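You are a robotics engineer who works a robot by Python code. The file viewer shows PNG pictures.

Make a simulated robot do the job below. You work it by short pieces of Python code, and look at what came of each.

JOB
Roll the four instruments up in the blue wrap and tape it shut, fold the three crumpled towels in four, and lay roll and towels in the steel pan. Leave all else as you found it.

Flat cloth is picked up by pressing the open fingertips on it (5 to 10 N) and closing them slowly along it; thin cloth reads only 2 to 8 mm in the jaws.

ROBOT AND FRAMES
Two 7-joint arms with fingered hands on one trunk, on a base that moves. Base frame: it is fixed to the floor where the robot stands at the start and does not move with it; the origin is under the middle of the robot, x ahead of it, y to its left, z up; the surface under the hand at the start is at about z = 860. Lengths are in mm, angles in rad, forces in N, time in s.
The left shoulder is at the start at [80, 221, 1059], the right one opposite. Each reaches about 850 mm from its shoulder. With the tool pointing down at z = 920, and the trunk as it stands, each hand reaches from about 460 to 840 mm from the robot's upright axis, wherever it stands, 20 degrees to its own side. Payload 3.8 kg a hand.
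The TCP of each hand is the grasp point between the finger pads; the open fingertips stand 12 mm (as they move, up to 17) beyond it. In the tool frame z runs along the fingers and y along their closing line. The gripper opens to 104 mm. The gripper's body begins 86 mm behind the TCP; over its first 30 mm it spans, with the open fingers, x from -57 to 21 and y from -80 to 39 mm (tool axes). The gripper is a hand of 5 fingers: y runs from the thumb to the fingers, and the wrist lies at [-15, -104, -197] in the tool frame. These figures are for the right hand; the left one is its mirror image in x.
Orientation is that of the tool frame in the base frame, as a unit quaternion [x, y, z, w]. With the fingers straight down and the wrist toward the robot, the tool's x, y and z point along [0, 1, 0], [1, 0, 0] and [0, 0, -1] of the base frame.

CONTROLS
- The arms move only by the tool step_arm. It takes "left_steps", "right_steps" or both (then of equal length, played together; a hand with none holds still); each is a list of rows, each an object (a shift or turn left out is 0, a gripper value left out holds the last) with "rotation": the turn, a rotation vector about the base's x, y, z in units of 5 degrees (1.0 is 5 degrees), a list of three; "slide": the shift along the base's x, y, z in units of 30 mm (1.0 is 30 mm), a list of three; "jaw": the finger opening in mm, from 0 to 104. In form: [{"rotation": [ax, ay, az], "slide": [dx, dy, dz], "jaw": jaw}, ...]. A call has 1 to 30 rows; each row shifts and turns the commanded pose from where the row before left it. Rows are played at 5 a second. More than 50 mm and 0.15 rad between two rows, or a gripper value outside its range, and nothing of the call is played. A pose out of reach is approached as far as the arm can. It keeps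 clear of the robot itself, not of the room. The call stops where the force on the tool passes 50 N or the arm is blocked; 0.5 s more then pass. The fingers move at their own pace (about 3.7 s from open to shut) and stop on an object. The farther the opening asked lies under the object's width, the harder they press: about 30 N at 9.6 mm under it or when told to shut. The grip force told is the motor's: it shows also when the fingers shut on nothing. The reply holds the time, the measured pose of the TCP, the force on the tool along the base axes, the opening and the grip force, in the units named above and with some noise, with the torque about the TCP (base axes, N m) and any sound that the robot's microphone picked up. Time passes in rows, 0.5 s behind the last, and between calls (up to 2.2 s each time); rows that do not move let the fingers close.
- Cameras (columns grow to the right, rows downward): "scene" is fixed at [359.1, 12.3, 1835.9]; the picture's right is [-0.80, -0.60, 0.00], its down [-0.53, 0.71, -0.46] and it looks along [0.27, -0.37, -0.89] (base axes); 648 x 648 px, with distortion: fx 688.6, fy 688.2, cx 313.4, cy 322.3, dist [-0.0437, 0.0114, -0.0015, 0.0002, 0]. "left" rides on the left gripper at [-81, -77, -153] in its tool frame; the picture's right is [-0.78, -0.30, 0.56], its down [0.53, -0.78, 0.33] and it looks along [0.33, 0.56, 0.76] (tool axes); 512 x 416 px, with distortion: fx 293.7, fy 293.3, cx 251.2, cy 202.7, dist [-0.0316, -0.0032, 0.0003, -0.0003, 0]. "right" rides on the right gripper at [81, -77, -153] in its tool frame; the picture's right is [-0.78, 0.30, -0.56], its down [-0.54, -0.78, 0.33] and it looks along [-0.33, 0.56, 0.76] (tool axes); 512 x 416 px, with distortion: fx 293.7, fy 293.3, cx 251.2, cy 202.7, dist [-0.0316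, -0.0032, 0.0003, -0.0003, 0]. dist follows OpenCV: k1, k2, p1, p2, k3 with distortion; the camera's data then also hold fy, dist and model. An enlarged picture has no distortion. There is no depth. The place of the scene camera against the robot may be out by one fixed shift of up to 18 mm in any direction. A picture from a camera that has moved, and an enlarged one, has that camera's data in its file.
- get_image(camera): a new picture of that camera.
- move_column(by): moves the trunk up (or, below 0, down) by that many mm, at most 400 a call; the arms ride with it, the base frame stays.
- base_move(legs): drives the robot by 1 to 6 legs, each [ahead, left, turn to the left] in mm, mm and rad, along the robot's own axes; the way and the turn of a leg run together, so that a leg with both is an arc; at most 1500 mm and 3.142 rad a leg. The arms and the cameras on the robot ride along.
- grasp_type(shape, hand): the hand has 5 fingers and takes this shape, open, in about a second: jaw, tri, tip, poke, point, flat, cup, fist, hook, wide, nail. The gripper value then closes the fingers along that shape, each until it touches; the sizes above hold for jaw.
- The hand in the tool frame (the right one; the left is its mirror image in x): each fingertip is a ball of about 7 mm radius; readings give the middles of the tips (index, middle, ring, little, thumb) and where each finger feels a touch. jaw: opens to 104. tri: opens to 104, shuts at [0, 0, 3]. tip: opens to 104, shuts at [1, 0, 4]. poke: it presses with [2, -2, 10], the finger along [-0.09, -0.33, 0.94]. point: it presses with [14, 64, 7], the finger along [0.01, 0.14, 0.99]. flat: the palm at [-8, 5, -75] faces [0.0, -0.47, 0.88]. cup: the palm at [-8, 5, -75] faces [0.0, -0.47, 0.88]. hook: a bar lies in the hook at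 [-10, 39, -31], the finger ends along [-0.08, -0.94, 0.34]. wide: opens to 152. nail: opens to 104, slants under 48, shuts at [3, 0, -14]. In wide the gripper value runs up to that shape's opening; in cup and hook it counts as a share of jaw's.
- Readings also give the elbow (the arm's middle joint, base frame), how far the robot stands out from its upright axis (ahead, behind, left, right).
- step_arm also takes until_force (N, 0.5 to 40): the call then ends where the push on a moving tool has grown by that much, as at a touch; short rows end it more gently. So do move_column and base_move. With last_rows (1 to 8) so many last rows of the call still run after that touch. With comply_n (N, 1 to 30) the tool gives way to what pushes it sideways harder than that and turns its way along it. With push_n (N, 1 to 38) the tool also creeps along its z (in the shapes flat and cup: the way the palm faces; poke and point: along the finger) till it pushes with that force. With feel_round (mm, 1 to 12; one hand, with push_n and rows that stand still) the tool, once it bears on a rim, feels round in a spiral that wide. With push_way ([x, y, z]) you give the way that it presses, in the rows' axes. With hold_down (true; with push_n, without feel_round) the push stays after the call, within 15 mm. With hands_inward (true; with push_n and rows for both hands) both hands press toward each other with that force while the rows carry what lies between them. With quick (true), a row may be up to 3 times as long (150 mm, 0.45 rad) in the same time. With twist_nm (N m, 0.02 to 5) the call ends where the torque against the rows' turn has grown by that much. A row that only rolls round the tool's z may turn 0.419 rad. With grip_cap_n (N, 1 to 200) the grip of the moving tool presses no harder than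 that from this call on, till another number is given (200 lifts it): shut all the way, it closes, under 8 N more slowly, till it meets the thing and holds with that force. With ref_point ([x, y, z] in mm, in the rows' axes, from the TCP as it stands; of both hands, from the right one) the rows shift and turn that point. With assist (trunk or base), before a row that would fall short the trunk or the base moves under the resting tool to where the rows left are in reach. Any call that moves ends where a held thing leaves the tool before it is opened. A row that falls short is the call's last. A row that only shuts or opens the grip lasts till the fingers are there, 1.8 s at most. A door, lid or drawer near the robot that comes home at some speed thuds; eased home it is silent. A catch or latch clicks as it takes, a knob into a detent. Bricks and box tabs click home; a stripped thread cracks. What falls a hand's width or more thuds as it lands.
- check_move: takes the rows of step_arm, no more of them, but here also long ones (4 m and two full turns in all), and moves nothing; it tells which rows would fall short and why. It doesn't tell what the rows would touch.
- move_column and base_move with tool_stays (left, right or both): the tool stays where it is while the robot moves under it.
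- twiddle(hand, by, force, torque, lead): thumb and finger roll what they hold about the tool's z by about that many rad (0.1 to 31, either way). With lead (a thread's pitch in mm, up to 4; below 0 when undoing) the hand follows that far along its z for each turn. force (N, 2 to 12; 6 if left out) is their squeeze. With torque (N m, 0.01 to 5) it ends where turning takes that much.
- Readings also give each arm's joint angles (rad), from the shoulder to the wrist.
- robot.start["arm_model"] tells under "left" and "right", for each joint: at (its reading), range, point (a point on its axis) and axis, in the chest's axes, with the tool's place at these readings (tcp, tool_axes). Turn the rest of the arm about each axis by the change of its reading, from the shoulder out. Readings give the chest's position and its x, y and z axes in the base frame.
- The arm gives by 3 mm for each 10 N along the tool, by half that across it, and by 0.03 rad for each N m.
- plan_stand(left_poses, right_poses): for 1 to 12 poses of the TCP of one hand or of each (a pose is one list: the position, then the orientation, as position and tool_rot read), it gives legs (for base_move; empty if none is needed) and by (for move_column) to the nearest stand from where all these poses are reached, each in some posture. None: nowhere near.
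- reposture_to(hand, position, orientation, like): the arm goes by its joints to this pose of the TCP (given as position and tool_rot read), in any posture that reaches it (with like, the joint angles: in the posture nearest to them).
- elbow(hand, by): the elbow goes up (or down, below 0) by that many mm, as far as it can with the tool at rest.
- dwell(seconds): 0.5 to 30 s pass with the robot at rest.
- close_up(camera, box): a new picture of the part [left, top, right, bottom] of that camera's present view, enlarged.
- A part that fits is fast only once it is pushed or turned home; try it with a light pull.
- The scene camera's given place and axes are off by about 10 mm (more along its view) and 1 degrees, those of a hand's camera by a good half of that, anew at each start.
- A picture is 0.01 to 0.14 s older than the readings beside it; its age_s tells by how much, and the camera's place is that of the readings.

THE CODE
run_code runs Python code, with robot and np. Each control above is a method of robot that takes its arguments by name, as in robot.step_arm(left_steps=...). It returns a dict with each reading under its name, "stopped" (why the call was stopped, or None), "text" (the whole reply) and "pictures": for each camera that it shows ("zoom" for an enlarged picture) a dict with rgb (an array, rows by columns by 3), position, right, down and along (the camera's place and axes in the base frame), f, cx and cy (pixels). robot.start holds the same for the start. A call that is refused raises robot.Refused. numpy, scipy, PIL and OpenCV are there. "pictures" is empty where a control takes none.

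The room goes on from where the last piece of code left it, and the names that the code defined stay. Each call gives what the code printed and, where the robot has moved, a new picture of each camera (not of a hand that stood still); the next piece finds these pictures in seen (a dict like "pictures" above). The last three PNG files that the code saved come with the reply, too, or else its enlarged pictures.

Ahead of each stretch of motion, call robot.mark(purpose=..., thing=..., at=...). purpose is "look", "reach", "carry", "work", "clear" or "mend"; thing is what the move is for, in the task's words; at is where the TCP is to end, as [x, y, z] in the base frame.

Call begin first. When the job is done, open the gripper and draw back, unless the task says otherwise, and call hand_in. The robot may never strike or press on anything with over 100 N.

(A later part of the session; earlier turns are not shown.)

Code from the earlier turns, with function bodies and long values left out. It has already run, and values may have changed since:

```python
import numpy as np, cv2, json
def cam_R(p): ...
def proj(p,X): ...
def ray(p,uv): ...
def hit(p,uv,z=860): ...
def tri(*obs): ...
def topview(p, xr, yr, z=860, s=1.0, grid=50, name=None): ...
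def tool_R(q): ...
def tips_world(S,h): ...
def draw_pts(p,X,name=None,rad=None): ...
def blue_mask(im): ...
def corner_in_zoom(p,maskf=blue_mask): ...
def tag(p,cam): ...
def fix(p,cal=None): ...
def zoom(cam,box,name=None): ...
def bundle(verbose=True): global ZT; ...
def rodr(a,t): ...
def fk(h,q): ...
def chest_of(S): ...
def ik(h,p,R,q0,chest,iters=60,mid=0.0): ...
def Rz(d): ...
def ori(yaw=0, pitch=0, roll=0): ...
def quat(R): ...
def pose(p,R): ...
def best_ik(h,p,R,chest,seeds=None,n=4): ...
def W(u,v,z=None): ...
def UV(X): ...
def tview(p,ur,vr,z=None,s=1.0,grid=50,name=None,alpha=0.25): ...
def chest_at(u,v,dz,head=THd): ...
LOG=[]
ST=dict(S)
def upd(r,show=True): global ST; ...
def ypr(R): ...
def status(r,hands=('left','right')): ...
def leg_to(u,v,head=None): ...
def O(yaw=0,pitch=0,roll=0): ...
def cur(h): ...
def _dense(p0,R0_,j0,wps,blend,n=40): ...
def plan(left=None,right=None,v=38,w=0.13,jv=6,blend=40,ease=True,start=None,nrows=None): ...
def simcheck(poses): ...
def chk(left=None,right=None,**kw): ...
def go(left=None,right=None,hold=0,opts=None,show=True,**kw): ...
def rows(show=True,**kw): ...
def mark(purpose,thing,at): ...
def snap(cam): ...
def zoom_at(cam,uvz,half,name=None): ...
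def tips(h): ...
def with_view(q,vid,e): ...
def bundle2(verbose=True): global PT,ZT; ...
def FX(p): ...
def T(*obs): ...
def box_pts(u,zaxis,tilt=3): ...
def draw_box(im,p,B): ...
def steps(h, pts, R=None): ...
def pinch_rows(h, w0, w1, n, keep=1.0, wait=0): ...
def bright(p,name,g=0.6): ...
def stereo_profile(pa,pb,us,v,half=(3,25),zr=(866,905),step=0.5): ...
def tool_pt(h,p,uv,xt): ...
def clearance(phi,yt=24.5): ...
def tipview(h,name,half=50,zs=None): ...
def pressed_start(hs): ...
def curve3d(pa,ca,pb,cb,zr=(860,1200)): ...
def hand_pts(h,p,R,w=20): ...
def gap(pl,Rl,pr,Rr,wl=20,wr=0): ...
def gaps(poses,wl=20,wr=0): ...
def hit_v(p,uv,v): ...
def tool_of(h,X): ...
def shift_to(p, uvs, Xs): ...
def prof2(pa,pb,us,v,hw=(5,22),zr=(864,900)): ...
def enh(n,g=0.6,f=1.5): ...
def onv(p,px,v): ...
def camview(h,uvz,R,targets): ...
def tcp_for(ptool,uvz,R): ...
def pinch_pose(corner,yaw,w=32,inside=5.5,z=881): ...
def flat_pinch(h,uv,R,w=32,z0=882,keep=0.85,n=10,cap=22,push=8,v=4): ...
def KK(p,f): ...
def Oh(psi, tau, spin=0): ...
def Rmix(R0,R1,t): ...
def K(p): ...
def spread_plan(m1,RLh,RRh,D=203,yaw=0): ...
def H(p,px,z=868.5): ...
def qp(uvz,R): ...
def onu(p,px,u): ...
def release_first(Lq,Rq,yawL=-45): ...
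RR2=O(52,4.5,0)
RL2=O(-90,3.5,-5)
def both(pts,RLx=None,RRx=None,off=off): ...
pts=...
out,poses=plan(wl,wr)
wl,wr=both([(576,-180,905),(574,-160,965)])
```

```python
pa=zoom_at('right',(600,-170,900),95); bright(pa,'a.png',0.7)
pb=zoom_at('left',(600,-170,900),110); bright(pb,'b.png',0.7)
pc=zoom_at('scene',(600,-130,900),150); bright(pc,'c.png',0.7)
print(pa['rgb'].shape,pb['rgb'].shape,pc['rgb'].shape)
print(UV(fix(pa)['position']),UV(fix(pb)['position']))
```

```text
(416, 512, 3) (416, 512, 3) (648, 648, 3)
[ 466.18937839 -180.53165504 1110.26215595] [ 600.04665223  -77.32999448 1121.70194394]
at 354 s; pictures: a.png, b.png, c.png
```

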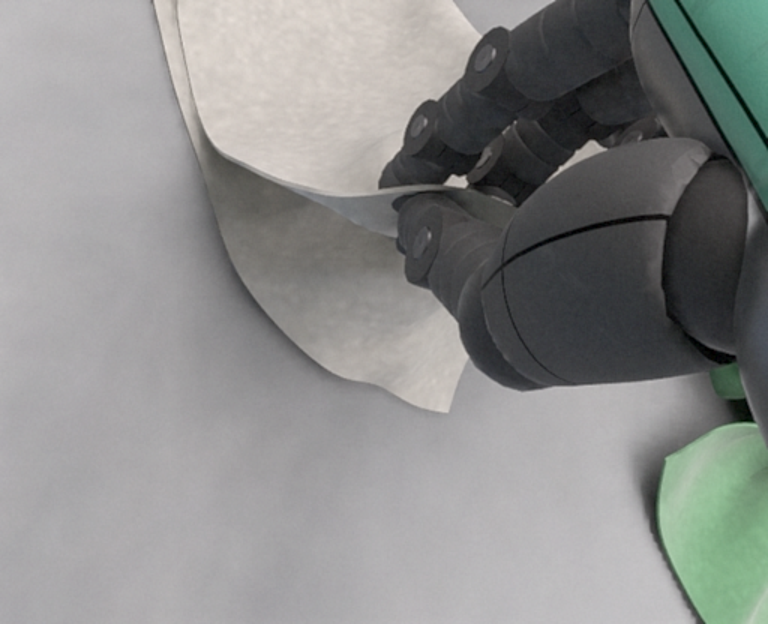

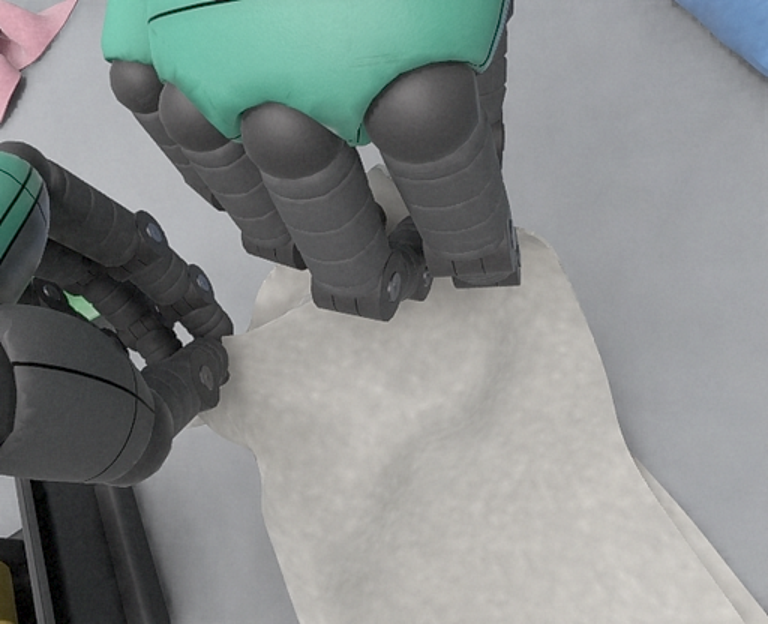

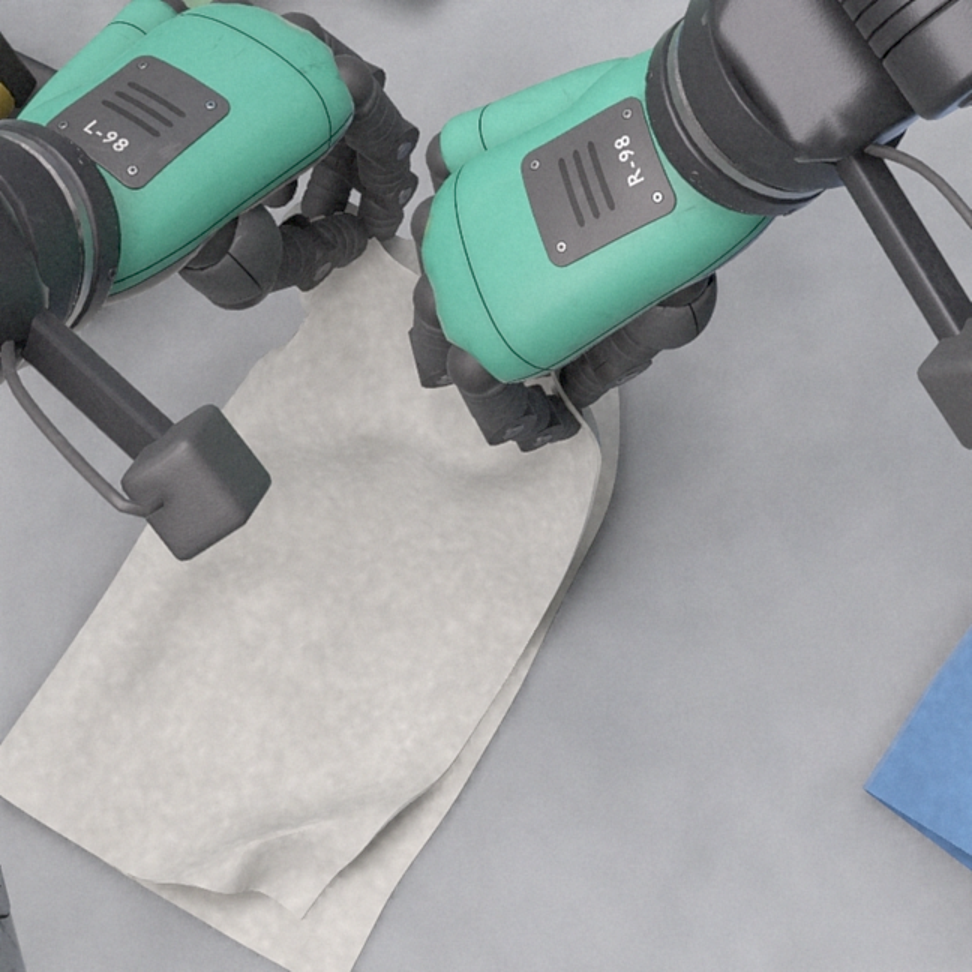

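```python
print(T((pa,K((448,412))),(pb,K((378,165)))))
for px in [(448,412),(420,408),(380,388),(340,377),(290,340),(240,280),(205,185),(170,60),(468,358)]:
    print(px,[H(pa,K(px),z) for z in (869,880,890,900)])
for px in [(0,750),(0,795),(125,875),(300,917),(350,970),(490,740),(620,420),(140,530)]:
    print(px,H(pc,K(px),869))
```

```text
(array([ 589.6, -205. ,  940.5]), array([5.5, 5.5]))
(448, 412) [array([ 634.5, -209.6]), array([ 626.8, -208.3]), array([ 619.8, -207.1]), array([ 612.9, -205.9])]
(420, 408) [array([ 623.4, -205.1]), array([ 616.2, -204. ]), array([ 609.7, -203. ]), array([ 603.2, -201.9])]
(380, 388) [array([ 609.6, -194.6]), array([ 603. , -193.9]), array([ 597.1, -193.4]), array([ 591.1, -192.8])]
(340, 377) [array([ 595.7, -187.3]), array([ 589.8, -187. ]), array([ 584.4, -186.7]), array([ 579. , -186.4])]
(290, 340) [array([ 580.9, -171.7]), array([ 575.6, -172.1]), array([ 570.9, -172.4]), array([ 566.1, -172.8])]
(240, 280) [array([ 568. , -149.5]), array([ 563.4, -150.9]), array([ 559.2, -152.2]), array([ 555. , -153.5])]
(205, 185) [array([ 562.3, -116.8]), array([ 557.9, -119.7]), array([ 553.9, -122.3]), array([ 549.9, -125. ])]
(170, 60) [array([558. , -71.5]), array([553.8, -76.5]), array([550., -81.]), array([546.2, -85.5])]
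(468, 358) [array([ 649.3, -194.3]), array([ 640.9, -193.7]), array([ 633.3, -193.1]), array([ 625.8, -192.5])]
(0, 750) [690.5  12.8]
(0, 795) [681.9  23.2]
(125, 875) [634.2  21.5]
(300, 917) [581.1   3.3]
(350, 970) [559.2   7.5]
(490, 740) [561.2 -68.8]
(620, 420) [ 582.6 -173.1]
(140, 530) [695.3 -63.5]
at 354 s; pictures: none, as the robot has not moved
```

```python
for Lq,Rq,RRx in [((655,-160,990),(590,-182,930),O(55,20)),((655,-160,995),(595,-185,930),O(60,32)),((652,-160,1000),(598,-187,932),O(65,40)),((660,-160,985),(585,-180,935),O(55,15))]:
    print(np.linalg.norm(np.array(Lq)-Rq).round(1),gap(W(*Lq),RL2,W(*Rq),RRx,5,3).round(1),gap(W(*Lq),RL2,W(*Rq),RRx,5,24).round(1),UV(W(*Rq)+RRx@np.array([-15,-104,-197])).round())
wl=[((660,-160,982),RL2,None),((654,-160,997),RL2,None)]
wr=[((584,-173,946),O(56,20),None),((596,-186,931),O(62,36),None)]
out,poses=plan(wl,wr,v=20); print(gaps(poses,5,3)); print([round(np.linalg.norm(a-b)) for a,b in zip(poses['left'][0],poses['right'][0])])
chk(wl,wr,v=20)
print(robot.start['arm_model']['right'])
```

```text
91.2 5.9 1.2 [ 508. -326. 1080.]
91.9 11.1 5.9 [ 512. -359. 1042.]
90.9 14.2 9.2 [ 524. -380. 1016.]
92.3 3.5 -1.2 [ 510. -313. 1098.]
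[22, 22, 10, 3, 2, 8, 13]
[94, 91, 86, 85, 86, 89, 92]
 sim left err 0.0 margin 0.71 q [ 1.33  0.6  -1.24  1.3   1.91 -1.29 -0.96] elbow [ 408.  131. 1167.]
 sim right err 0.0 margin 0.55 q [ 0.86  0.78 -1.28  1.87  1.2  -0.19 -0.23] elbow [ 329. -637. 1081.]
 rows 6
every row is in reach
left fingertips at the last pose, as now bent (base frame): [[660.0, -117.0, 994.0], [677.0, -109.0, 994.0], [694.0, -106.0, 995.0], [710.0, -106.0, 1006.0], [664.0, -104.0, 998.0]]
right fingertips at the last pose, as now bent (base frame): [[605.0, -122.0, 933.0], [623.0, -132.0, 932.0], [637.0, -143.0, 932.0], [648.0, -154.0, 943.0], [608.0, -133.0, 932.0]]
{'at': [0.08412, 1.52367, 1.26973, 1.93278, 1.70641, -2.00695, 0.34715], 'range': [[-1.15192, 2.96706], [-0.40143, 2.56563], [-2.56563, 2.56563], [0.03491, 2.51327], [-2.86234, 2.86234], [-2.00713, 2.00713], [-3.00197, 3.00197]], 'point': [[39.6, -152.0, 0.2], [39.6, -221.0, 0.2], [40.0, -308.5, -3.9], [47.1, -514.0, 15.4], [70.5, -509.4, 121.8], [115.0, -439.9, 329.0], [158.1, -440.0, 294.8]], 'axis': [[0.0, -1.0, 0.0001], [-0.9964, 0.0, -0.0843], [0.0039, -0.9989, -0.0469], [-0.9766, -0.0139, 0.2146], [0.1997, 0.3117, 0.929], [0.2111, -0.9395, 0.2699], [0.783, -0.0028, -0.6221]], 'slides': [False, False, False, False, False, False, False], 'tcp': [265.6, -425.6, 164.2], 'tool_axes': [[0.0006, 1.0, -0.0038], [0.968, 0.0004, 0.2509], [0.2509, -0.0038, -0.968]]}
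at 354 s; pictures: scene
```

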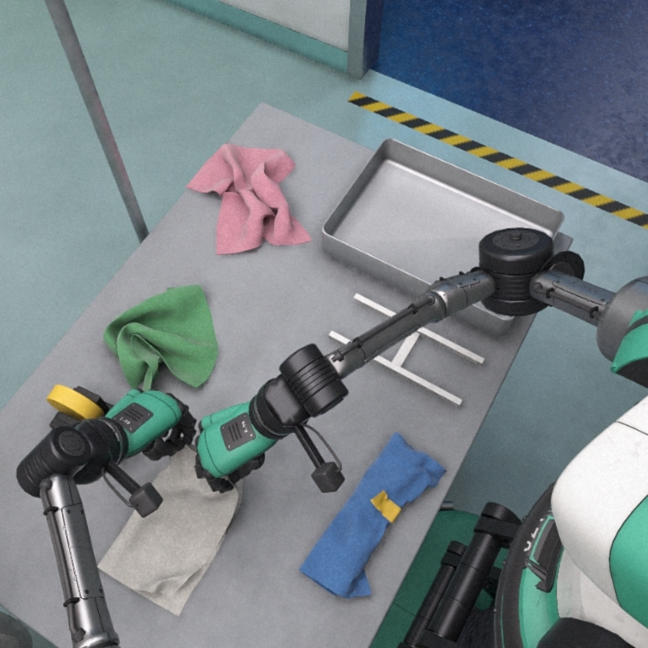

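```python
mark('mend','white towel',(596,-188,930))
wl=[((668,-160,975),RL2,None),((662,-160,988),RL2,None),((653,-160,1000),RL2,None)]
wr=[((578,-168,958),O(54,22),None),((585,-180,942),O(58,36),None),((598,-188,931),O(62,44),None)]
out,poses=plan(wl,wr,v=20,w=0.12,blend=10); g=gaps(poses,5,3); print(g); print([round(np.linalg.norm(a-b)) for a,b in zip(poses['left'][0],poses['right'][0])])
if min(g)>=7:
    r=go(wl,wr,v=20,w=0.12,blend=10)
    pa=zoom_at('right',(615,-185,915),95); bright(pa,'a.png',0.7)
    pc=zoom_at('scene',(620,-150,920),130); bright(pc,'c.png',0.7)
```

```text
[22, 25, 23, 20, 15, 13, 16, 20]
[94, 93, 92, 91, 90, 90, 91, 93]
t 355.6 stopped: None
  left uvz [ 653.1 -160.2  996.6] ypr [-89.9   3.3  -4.9] F [-0.9, -1.8, -5.8] w 4.3 gf 21.9 q [ 1.5   0.63 -1.51  1.31  2.11 -1.17 -1.01]
  right uvz [ 598.5 -187.7  934. ] ypr [62.  44.6 -0.3] F [0.6, 1.3, 4.3] w 2.7 gf 21.9 q [ 0.98  0.82 -1.49  1.83  0.96  0.12  0.07]
  extra {"left joints allow a turn about the tool's z of": [1.047, -3.84], "right joints allow a turn about the tool's z of": [0.0, -4.712]}
at 356 s; pictures: scene, right, left, a.png, c.png
```

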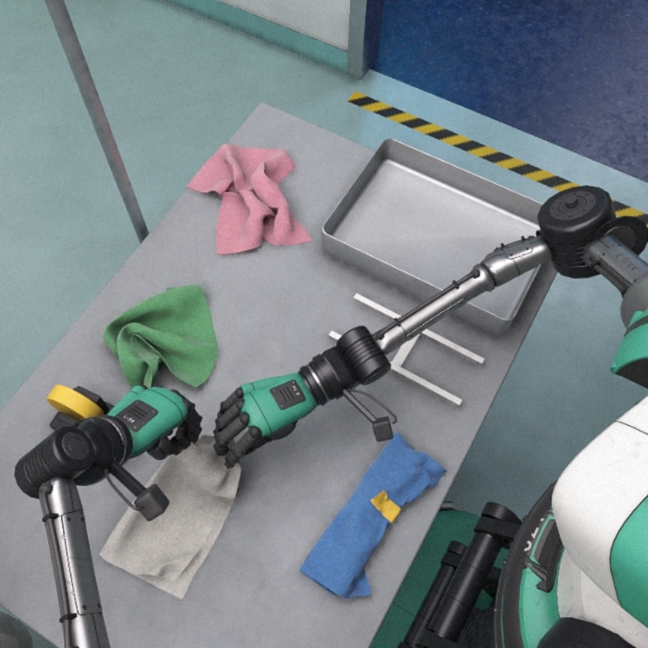

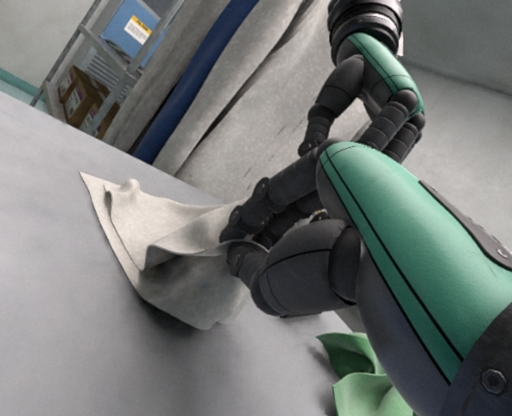

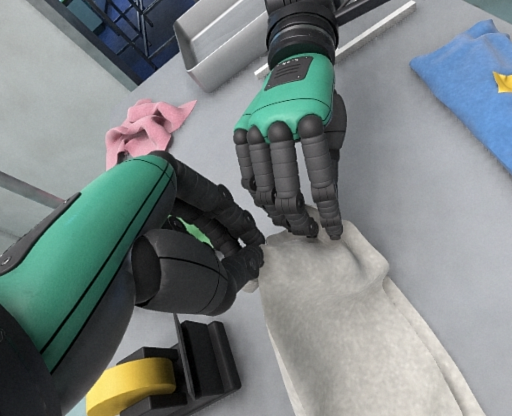

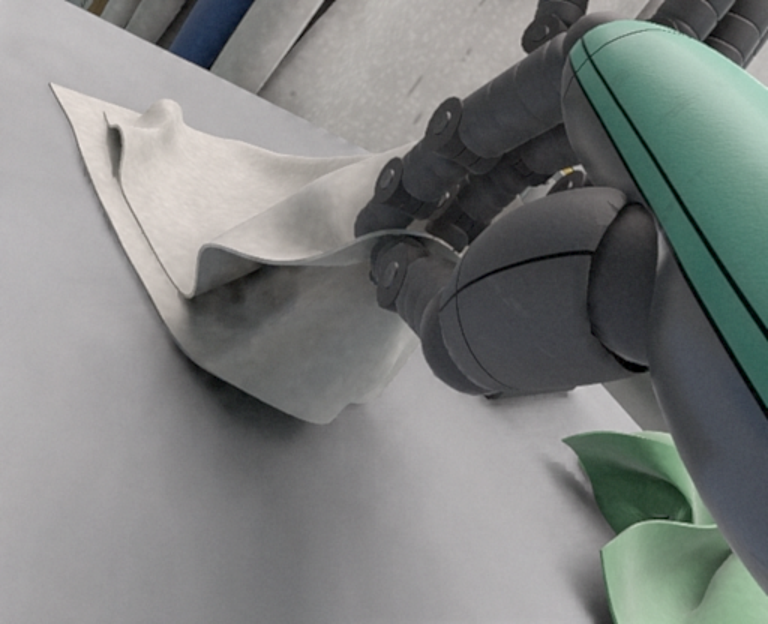

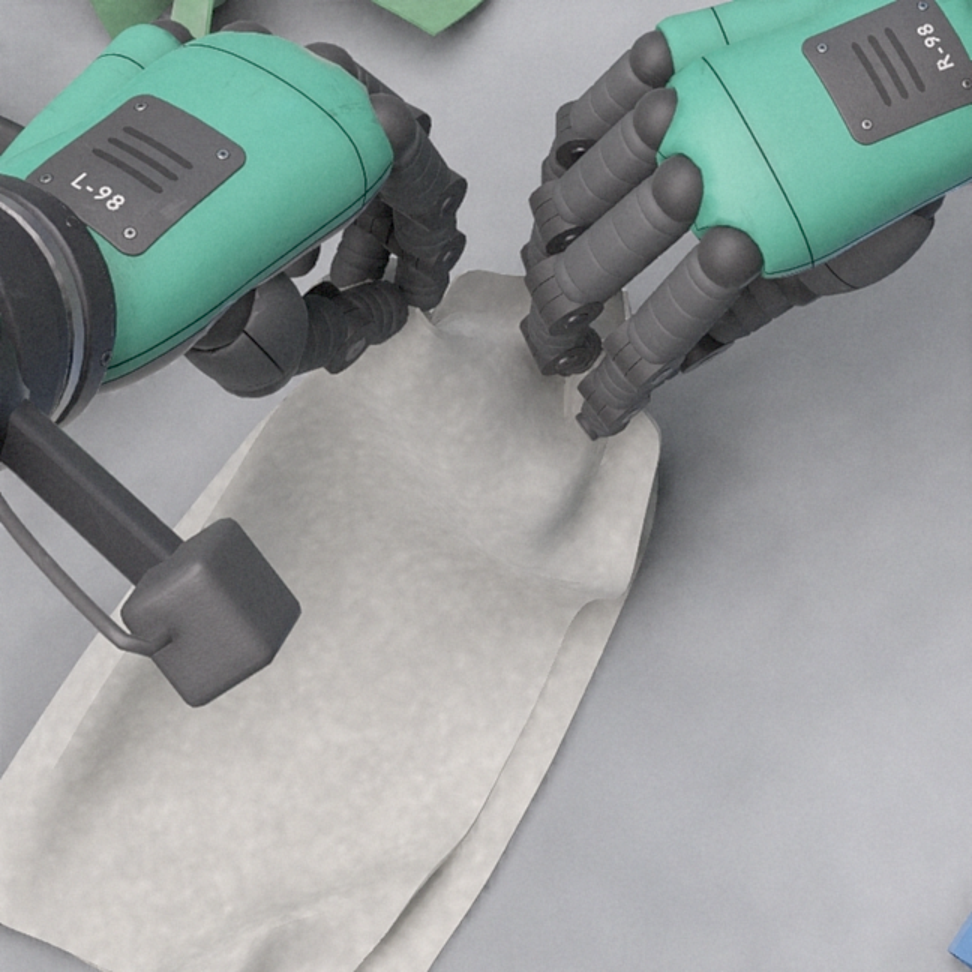

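```python
mark('mend','white towel',(555,-265,1015))
Rn=O(62,44)
wl=[((653,-160,995),RL2,None),((653,-160,996),RL2,None),((648,-162,1045),RL2,None),((640,-165,1108),RL2,None)]
wr=[((599,-187,933),Rn,16),((586,-212,932),Rn,26),((565,-250,965),Rmix(Rn,Oh(45,26),0.45),38),((555,-265,1015),Oh(45,26),46)]
out,poses=plan(wl,wr,v=26,jv=6,blend=20); g=gaps(poses,5,30); print(g); chk(wl,wr,v=26,blend=20)
```

```text
[11, 11, 10, 11, 19, 34, 45, 55, 63, 71, 79, 87, 94, 99, 104, 108, 112, 117, 122, 126, 129]
 sim left err 0.0 margin 0.53 q [ 1.43  0.59 -1.08  1.37  1.89 -1.47 -0.77] elbow [ 415.  130. 1196.]
 sim right err 0.0 margin 0.08 q [-0.4  -0.14 -0.48  2.43 -0.53 -0.83  1.44] elbow [  55. -397.  965.]
 rows 20
every row is in reach
left fingertips at the last pose, as now bent (base frame): [[648.0, -123.0, 1107.0], [663.0, -117.0, 1107.0], [680.0, -111.0, 1109.0], [696.0, -111.0, 1119.0], [650.0, -111.0, 1112.0]]
right fingertips at the last pose, as now bent (base frame): [[587.0, -217.0, 1018.0], [580.0, -224.0, 1000.0], [571.0, -228.0, 986.0], [560.0, -243.0, 978.0], [576.0, -218.0, 1013.0]]
at 356 s; pictures: scene
```

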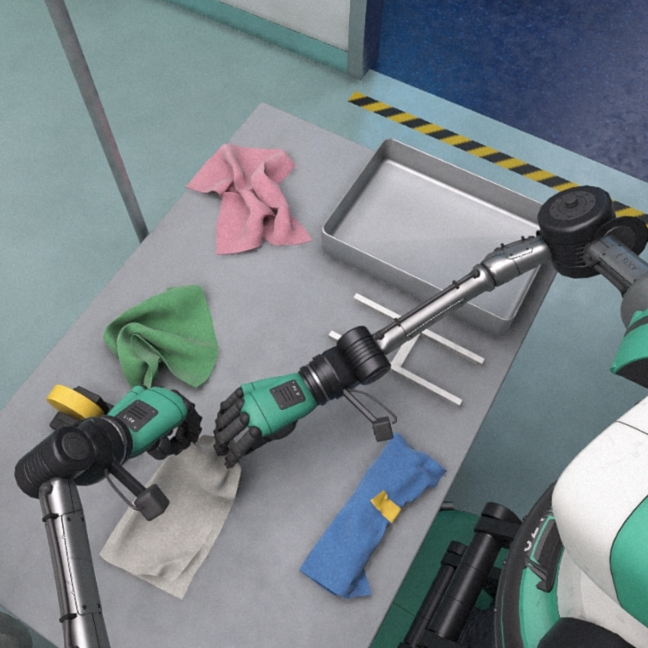

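```python
RW=Oh(35,28)
wl=[((653,-160,995),RL2,None),((653,-160,996),RL2,None),((658,-162,1045),RL2,None),((668,-165,1108),RL2,None)]
wr=[((599,-187,933),Rn,16),((587,-210,932),Rn,26),((578,-248,962),Rmix(Rn,RW,0.45),38),((585,-265,1005),RW,46)]
mark('mend','white towel',(585,-265,1005))
r=go(wl,wr,v=26,jv=6,blend=20,w=0.14)
pa=zoom_at('right',(655,-180,1000),130); bright(pa,'a.png',0.7)
pc=zoom_at('scene',(655,-160,990),130); bright(pc,'c.png',0.7)
pb=zoom_at('left',(655,-160,990),150); bright(pb,'b.png',0.7)
```

```text
t 362.0 stopped: None
  left uvz [ 668.7 -165.4 1110.8] ypr [-90.    3.5  -4.9] F [-0.2, 0.2, -0.2] w 3.9 gf 21.7 q [ 1.67  0.56 -1.43  1.19  2.15 -1.36 -0.92]
  right uvz [ 584.4 -265.5 1001.5] ypr [-54.4  -0.3  62.4] F [-0.7, -0.8, -1.4] w 44.5 gf 0.0 q [-0.08  0.12 -0.65  2.29 -0.74 -1.16  1.96]
  extra {"left joints allow a turn about the tool's z of": [0.698, -3.491], "right joints allow a turn about the tool's z of": [0.175, -2.618]}
at 363 s; pictures: scene, right, left, a.png, c.png, b.png
```

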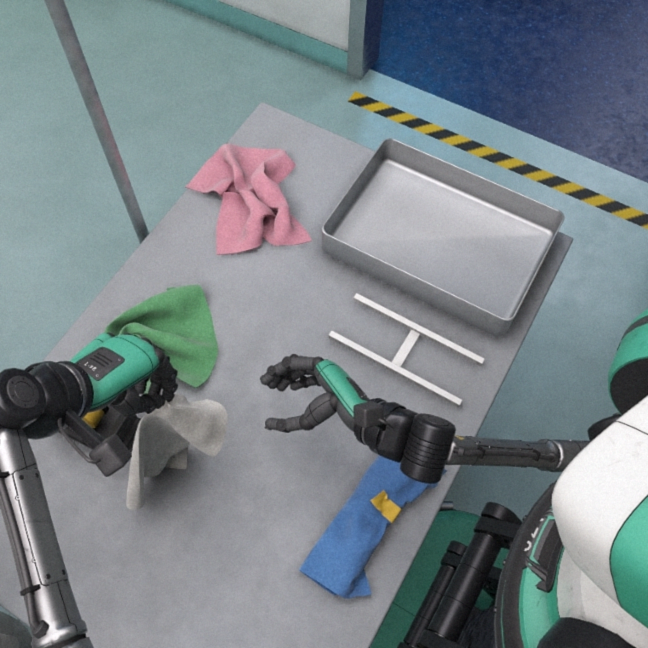

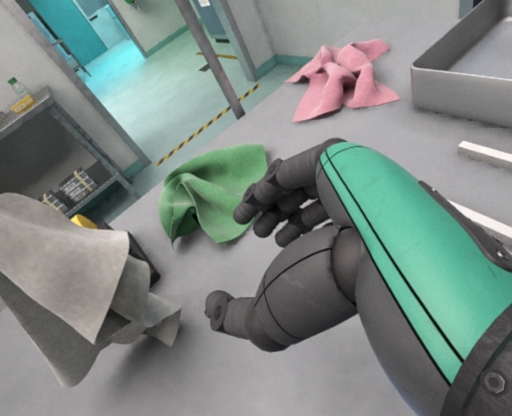

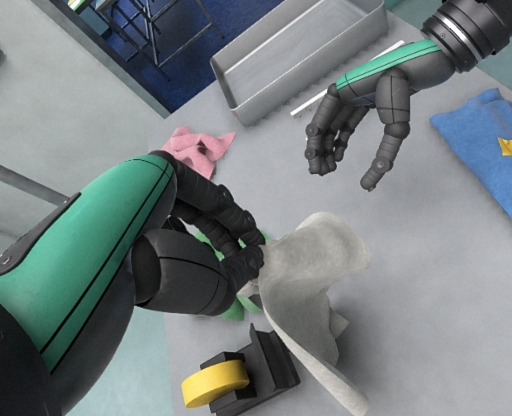

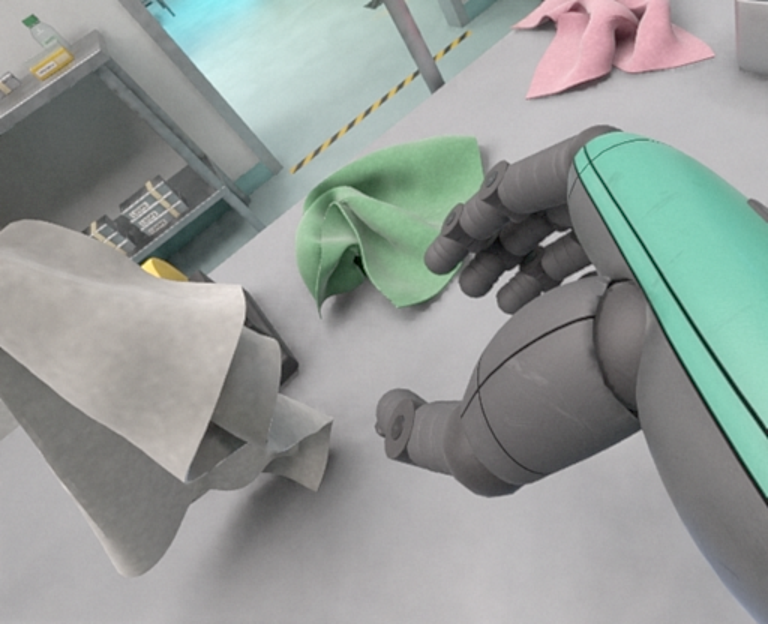

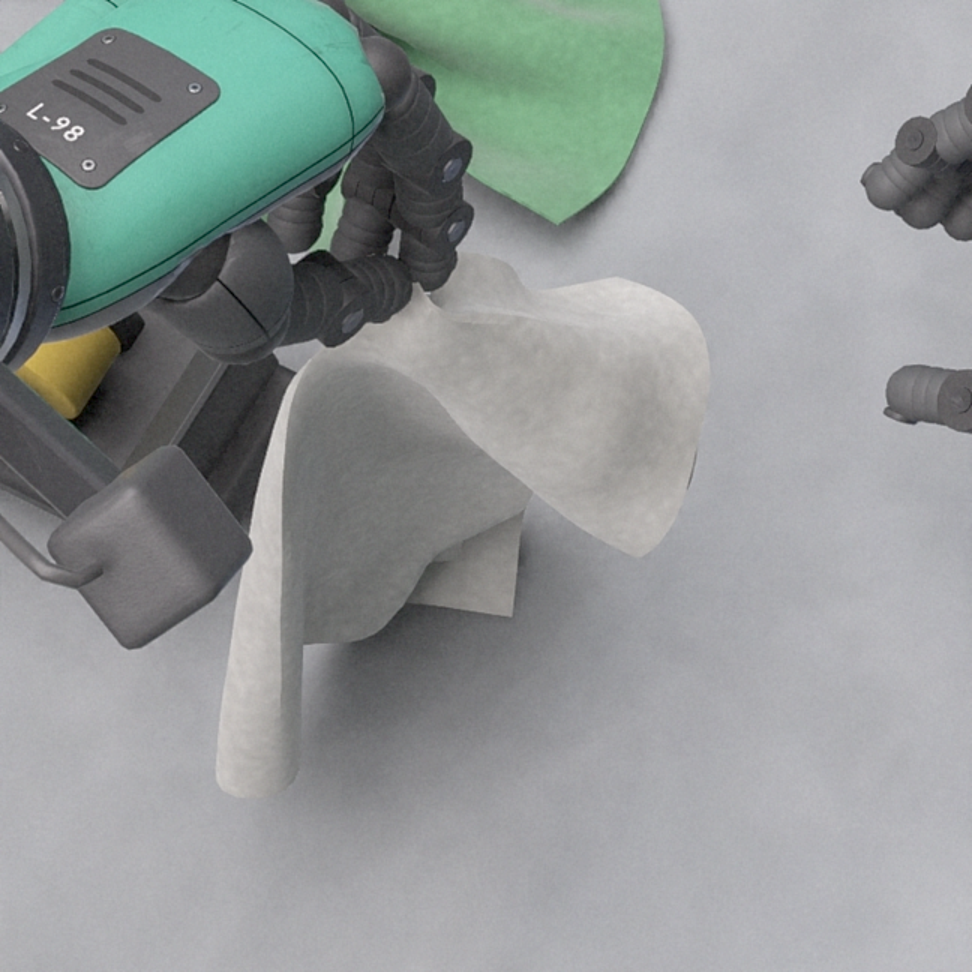

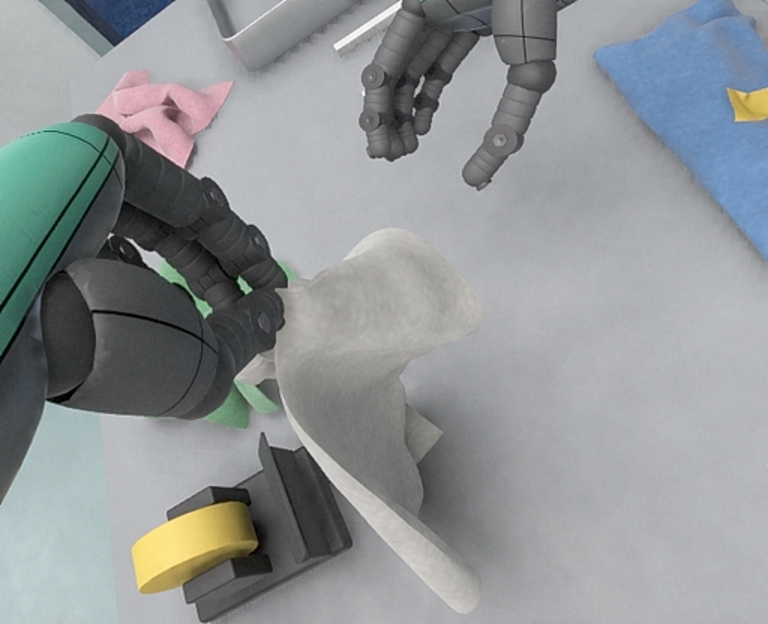

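```python
pa=zoom('right',[30,170,220,324.4]); bright(pa,'a.png',0.8)
pc=zoom('scene',[115,380,245,510]); bright(pc,'c.png',1.0)
pb=zoom('left',[220,190,400,336]); bright(pb,'b.png',0.9)
print(UV(fix(pa)['position']))
```

```text
[ 461.56433736 -267.07657538 1137.27861107]
at 363 s; pictures: a.png, c.png, b.png
```

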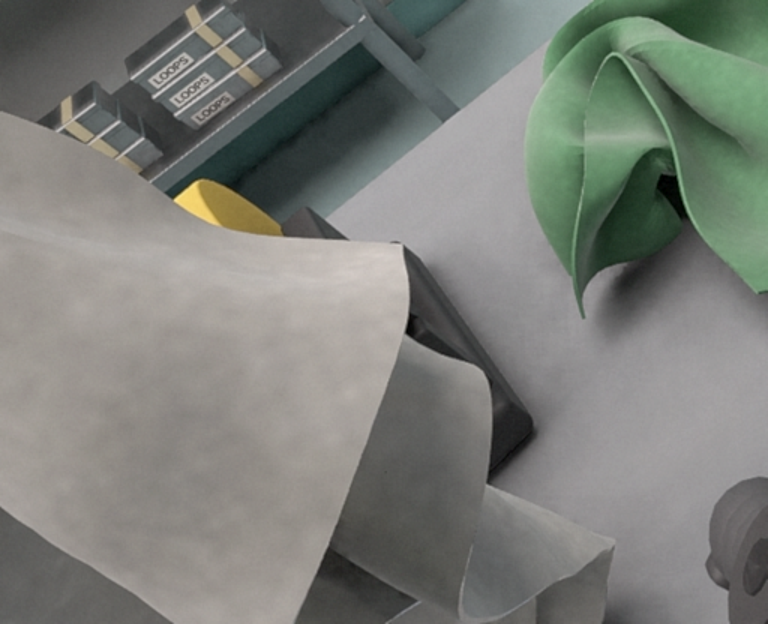

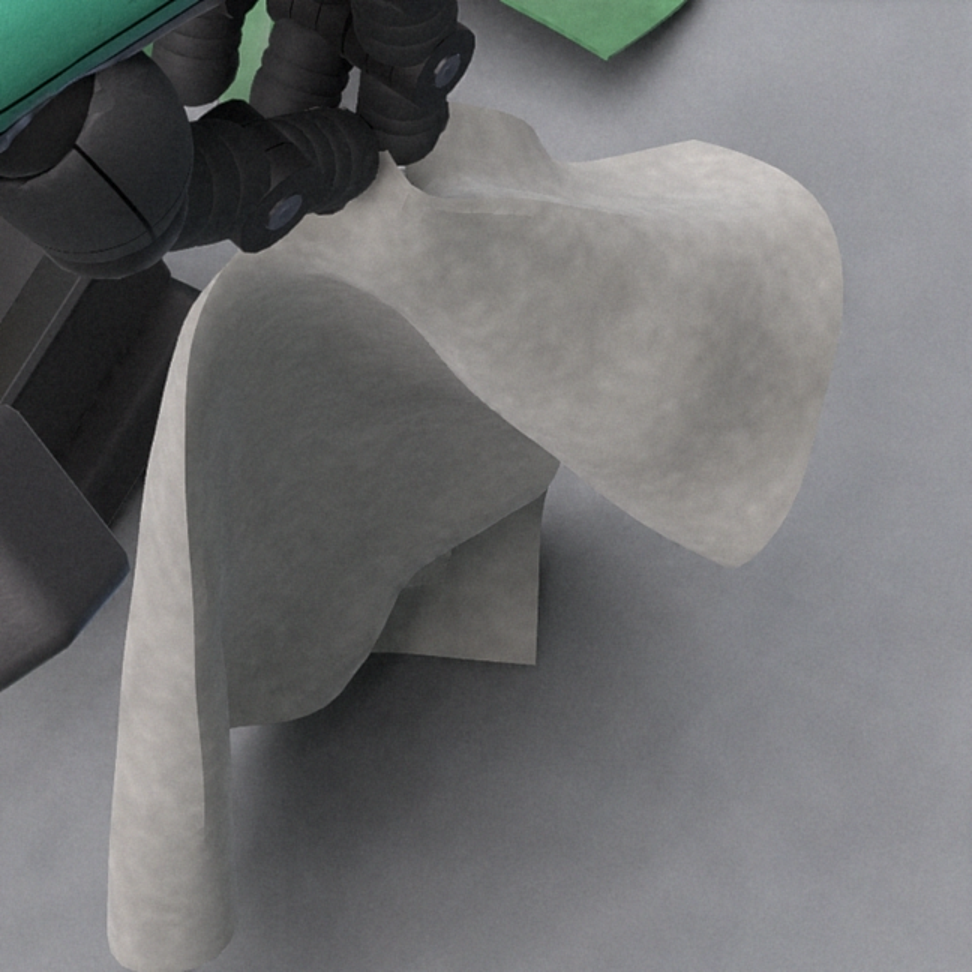

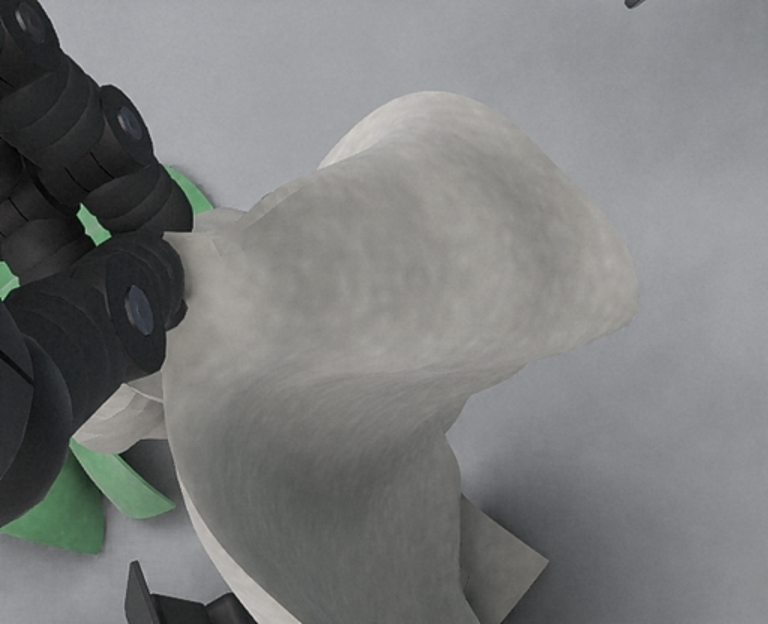

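```python
print('T corner',T((pa,K((402,243))),(pc,K((694,140)))))
edge_c=[(694,140),(740,152),(790,178),(825,210),(842,260),(840,330),(825,400),(805,480),(775,540),(740,567)]
print(curve3d(pa,[K(p) for p in [(402,243),(409,290),(405,335),(375,420),(340,520),(297,622)]],pc,[K(p) for p in edge_c],(950,1090)))
edge_s=[(694,140),(620,155),(560,163),(530,125),(490,110),(450,103)]
print(curve3d(pa,[K(p) for p in [(380,242),(300,238),(230,232),(170,198),(100,150)]],pc,[K(p) for p in edge_s],(950,1120)))
```

```text
T corner (array([ 648.1, -218.4, 1027.5]), array([1.4, 1.4]))
[[ 648.6 -219.6 1028.    11.1]
 [ 631.3 -218.8 1030.5    0.6]
 [ 619.  -216.6 1032.5    0.7]
 [ 609.1 -207.3 1031.     0.9]
 [ 604.  -194.5 1025.     1. ]
 [ 599.5 -181.  1019.5    0.6]]
[[ 684.6 -207.8 1010.5    0.3]
 [ 643.  -211.4 1044.     0.4]
 [ 645.9 -204.7 1051.     0.1]
 [ 661.6 -198.2 1055.     0.7]
 [ 673.7 -193.8 1064.     5.8]]
at 363 s; pictures: none, as the robot has not moved
```

```python
RG=O(82,70)
wr=[((600,-275,1025),Rmix(RW,RG,0.5),38),((625,-252,1050),RG,32)]
out,poses=plan(None,wr,v=26,w=0.14); print(gaps(poses,5,32)); chk(None,wr,v=26,w=0.14)
print(gap(*cur('left'),W(632,-205,1043),RG,5,32))
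```

```text
[141, 140, 135, 130, 125, 121, 116, 112, 107, 101, 96, 91, 85, 80, 74, 66, 61]
 sim right err 0.0 margin 0.22 q [ 0.5   0.48 -0.46  1.48 -0.7   1.06  1.54] elbow [ 296. -574. 1004.]
 rows 16
every row is in reach
right fingertips at the last pose, as now bent (base frame): [[639.0, -184.0, 1075.0], [656.0, -184.0, 1076.0], [673.0, -189.0, 1078.0], [686.0, -200.0, 1084.0], [644.0, -205.0, 1020.0]]
27.421067237883477
at 363 s; pictures: scene
```

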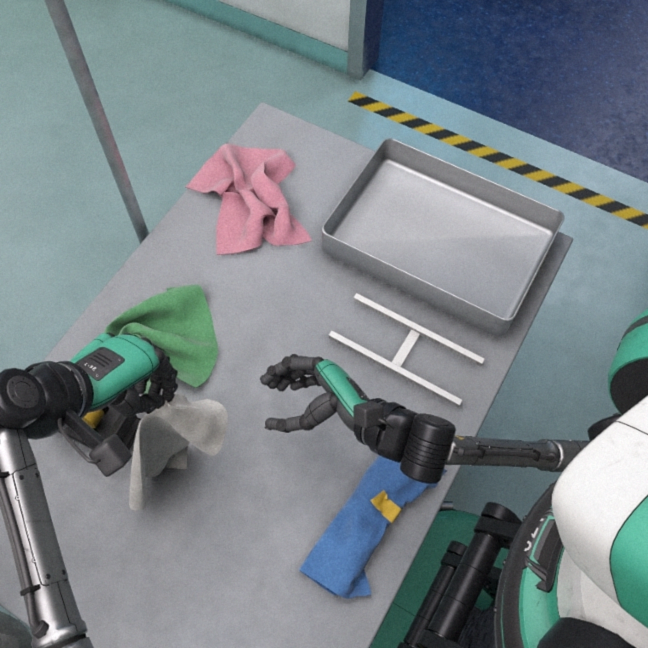

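```python
mark('mend','white towel',(632,-205,1043))
r=go(None,wr,v=26,w=0.14)
pa=zoom_at('right',(640,-205,1025),85); bright(pa,'a.png',0.75)
pc=zoom_at('scene',(640,-205,1035),90); bright(pc,'c.png',0.9)
print(tips('right'),UV(fix(pa)['position']))
```

```text
t 366.8 stopped: None
  right uvz [ 624.9 -252.9 1049.5] ypr [81.9 70.  -0.3] F [-0.6, -1.6, -1.3] w 32.8 gf 0.1 q [ 0.42  0.29 -0.23  1.49 -0.98  1.19  1.68]
  extra {"right joints allow a turn about the tool's z of": [1.047, -6.283]}
[[ 620.4 -241.1 1069.4]
 [ 637.7 -243.  1070.7]
 [ 653.4 -249.  1071.9]
 [ 666.5 -261.  1079.5]
 [ 624.  -259.  1025.9]] [ 528.52069039 -408.41838786 1034.25633614]
at 367 s; pictures: scene, right, a.png, c.png
```

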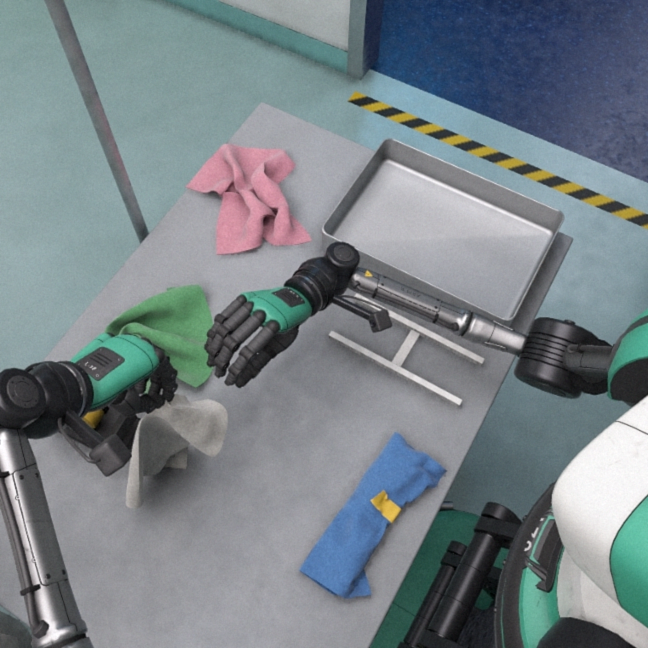

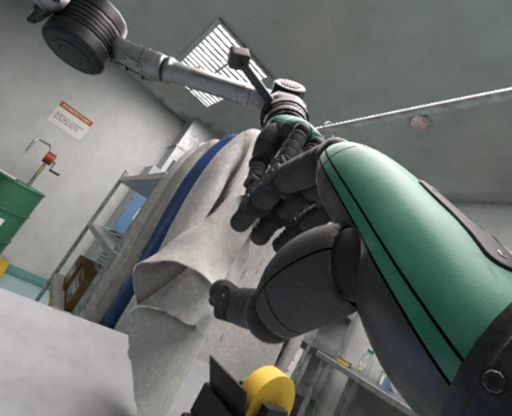

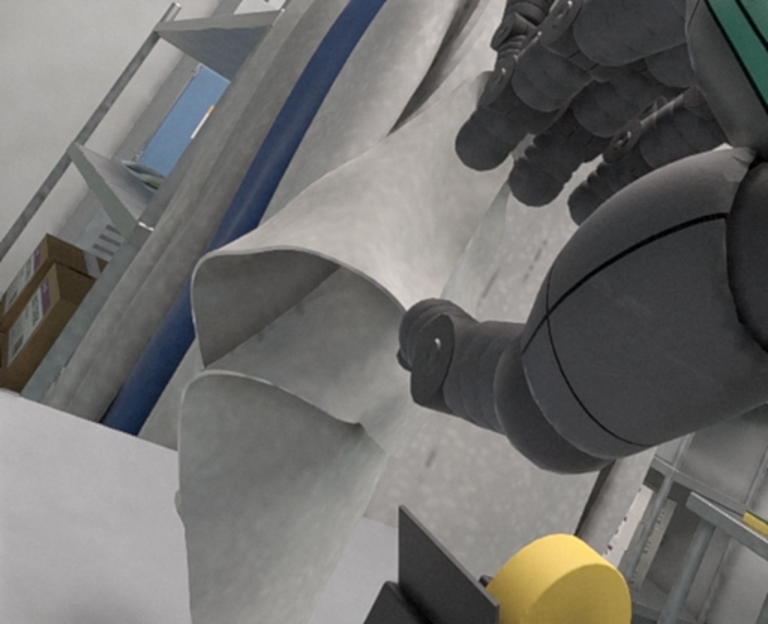

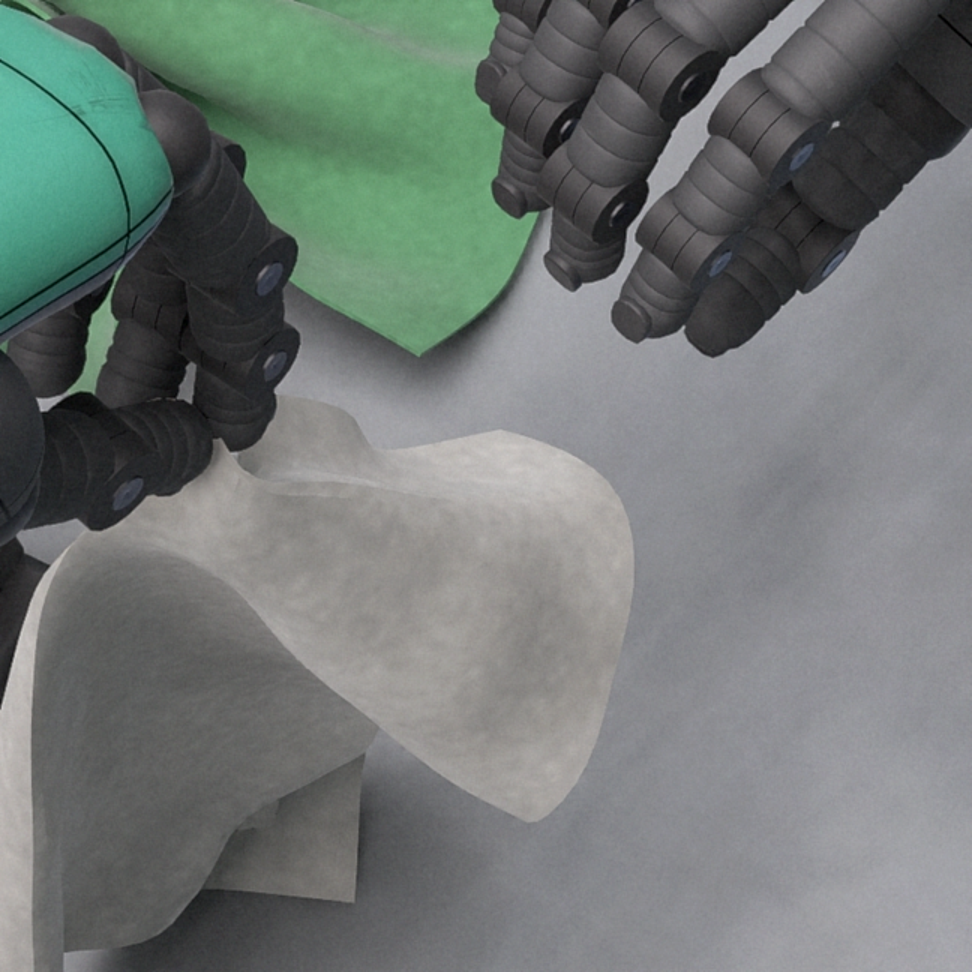

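```python
pz=zoom('right',[30,170,220,324.4]); pn=snap('right')
print({k:(np.round(v,3) if k!='rgb' else v.shape) for k,v in pz.items() if not isinstance(v,(str,dict))})
print({k:(np.round(v,3) if k!='rgb' else v.shape) for k,v in pn.items() if not isinstance(v,(str,dict))})
print([(i,l.get('t')) for i,l in enumerate(LOG)][-5:])
```

```text
{'position': array([ 553.7, -363.5, 1029.7]), 'right': array([ 0.75 , -0.466,  0.47 ]), 'down': array([ 0.538,  0.016, -0.842]), 'along': array([0.385, 0.885, 0.263]), 'f': np.float64(767.9), 'cx': np.float64(593.4), 'cy': np.float64(88.8), 'age_s': np.float64(0.047), 'rgb': (416, 512, 3)}
{'position': array([ 553.7, -363.5, 1029.7]), 'right': array([ 0.75 , -0.466,  0.47 ]), 'down': array([ 0.538,  0.016, -0.842]), 'along': array([0.385, 0.885, 0.263]), 'f': np.float64(293.7), 'cx': np.float64(251.2), 'cy': np.float64(202.7), 'fy': np.float64(293.3), 'dist': array([-0.032, -0.003,  0.   , -0.   ,  0.   ]), 'age_s': np.float64(0.047), 'rgb': (416, 512, 3)}
[(117, 351.5), (118, 353.7), (119, 355.6), (120, 362.0), (121, 366.8)]
at 367 s; pictures: 771_zoom.png
```

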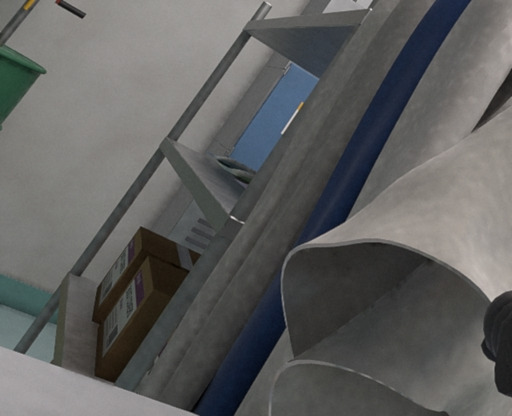

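```python
l=LOG[120]; p_old=np.array(l['right_position'],float); R_old=tool_R(l['right_tool_rot']); p_n,R_n=cur('right')
pold=dict(pz); M=R_old@R_n.T
pold['position']=p_old+M@(np.array(pz['position'])-p_n)
for k in ['right','down','along']: pold[k]=M@np.array(pz[k])
print(UV(fix(pold)['position']))
edgeB_old=[(405,335),(440,353),(470,365),(485,375),(492,410),(490,470),(482,510),(470,560),(461,600),(466,620),(500,615),(540,590)]
ptsB=[(388,455),(375,441),(360,425),(320,408),(270,385),(235,374),(205,374)]
print(curve3d(pa,[K(p) for p in ptsB],pold,[K(p) for p in edgeB_old],(940,1040)))
print(T((pa,K((388,455))),(pold,K((485,375)))),T((pa,K((360,425))),(pold,K((485,375)))))
edgeT_old=[(402,243),(409,290),(405,335),(375,420),(340,520),(297,622)]
X=[ (648.6,-219.6,1028),(631.3,-218.8,1030.5),(619,-216.6,1032.5),(609.1,-207.3,1031),(604,-194.5,1025)]
print([np.round(proj(fix(pa),W(*x))*1.5) for x in X])
pq=zoom('right',[150,255,260,344.4]); bright(pq,'a.png',0.9)
```

```text
[ 460.46862617 -266.63688351 1137.02868487]
[[ 664.9 -203.4  989.     1.9]
 [ 655.8 -208.1  992.     1.8]
 [ 648.1 -209.7  994.5    1.2]
 [ 635.7 -208.1  994.     1.5]
 [ 623.6 -199.7  992.5    2.9]
 [ 616.4 -192.4  990.     2.2]
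 [ 611.  -187.6  986.     2.3]]
(array([ 659.9, -207.6,  988.2]), array([2.6, 2.6])) (array([ 647.7, -210.3,  994.5]), array([0.1, 0.1]))
[array([441., 323.]), array([395., 287.]), array([359., 257.]), array([314., 238.]), array([271., 239.])]
at 367 s; pictures: a.png
```

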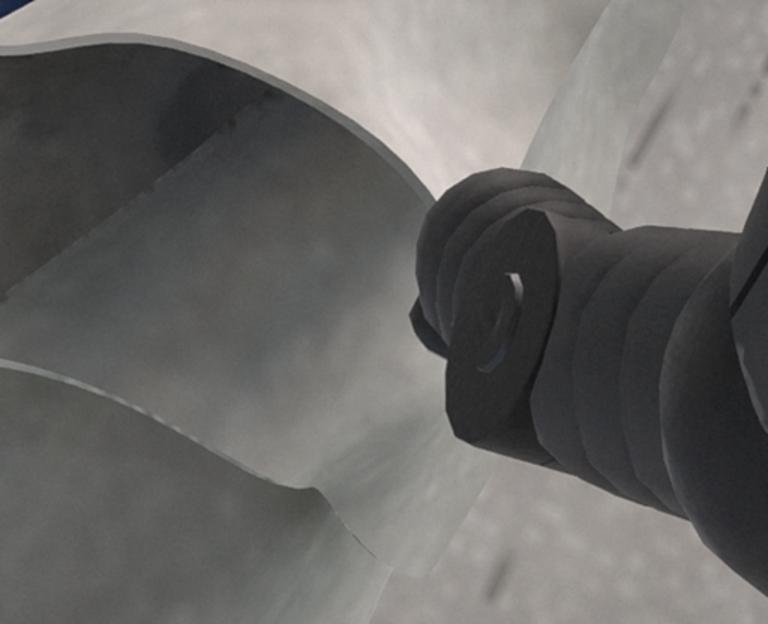

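```python
mark('mend','white towel',(631,-208,1043))
RG=O(92,68)
wr=[((630,-232,1046),O(88,69),None),((632,-206,1046),RG,None)]
r=go(None,wr,v=14,show=False)
r=rows(right_steps=steps('right',[((632,-206-0.4*i,1046-0.45*i),w_) for i,w_ in enumerate([27,22,17,12,7,3,0])])+[{}],grip_cap_n=20)
pa=zoom_at('right',(635,-205,1040),75); bright(pa,'a.png',0.75)
pc=zoom_at('scene',(640,-205,1035),90); bright(pc,'c.png',0.9)
print(tips('right'))
```

```text
t 371.5 stopped: None
  right uvz [ 632.  -208.9 1043. ] ypr [91.4 67.9  0.8] F [-0.7, -1.2, -1.2] w 0.0 gf 20.5 q [ 0.61  0.22 -0.35  1.24 -0.98  1.32  1.66]
  extra {"right joints allow a turn about the tool's z of": [1.047, -4.887]}
[[ 623.5 -204.  1045. ]
 [ 644.2 -204.8 1040.8]
 [ 660.3 -207.9 1042.7]
 [ 675.4 -217.4 1049.6]
 [ 632.6 -206.9 1040.6]]
at 372 s; pictures: scene, right, a.png, c.png
```

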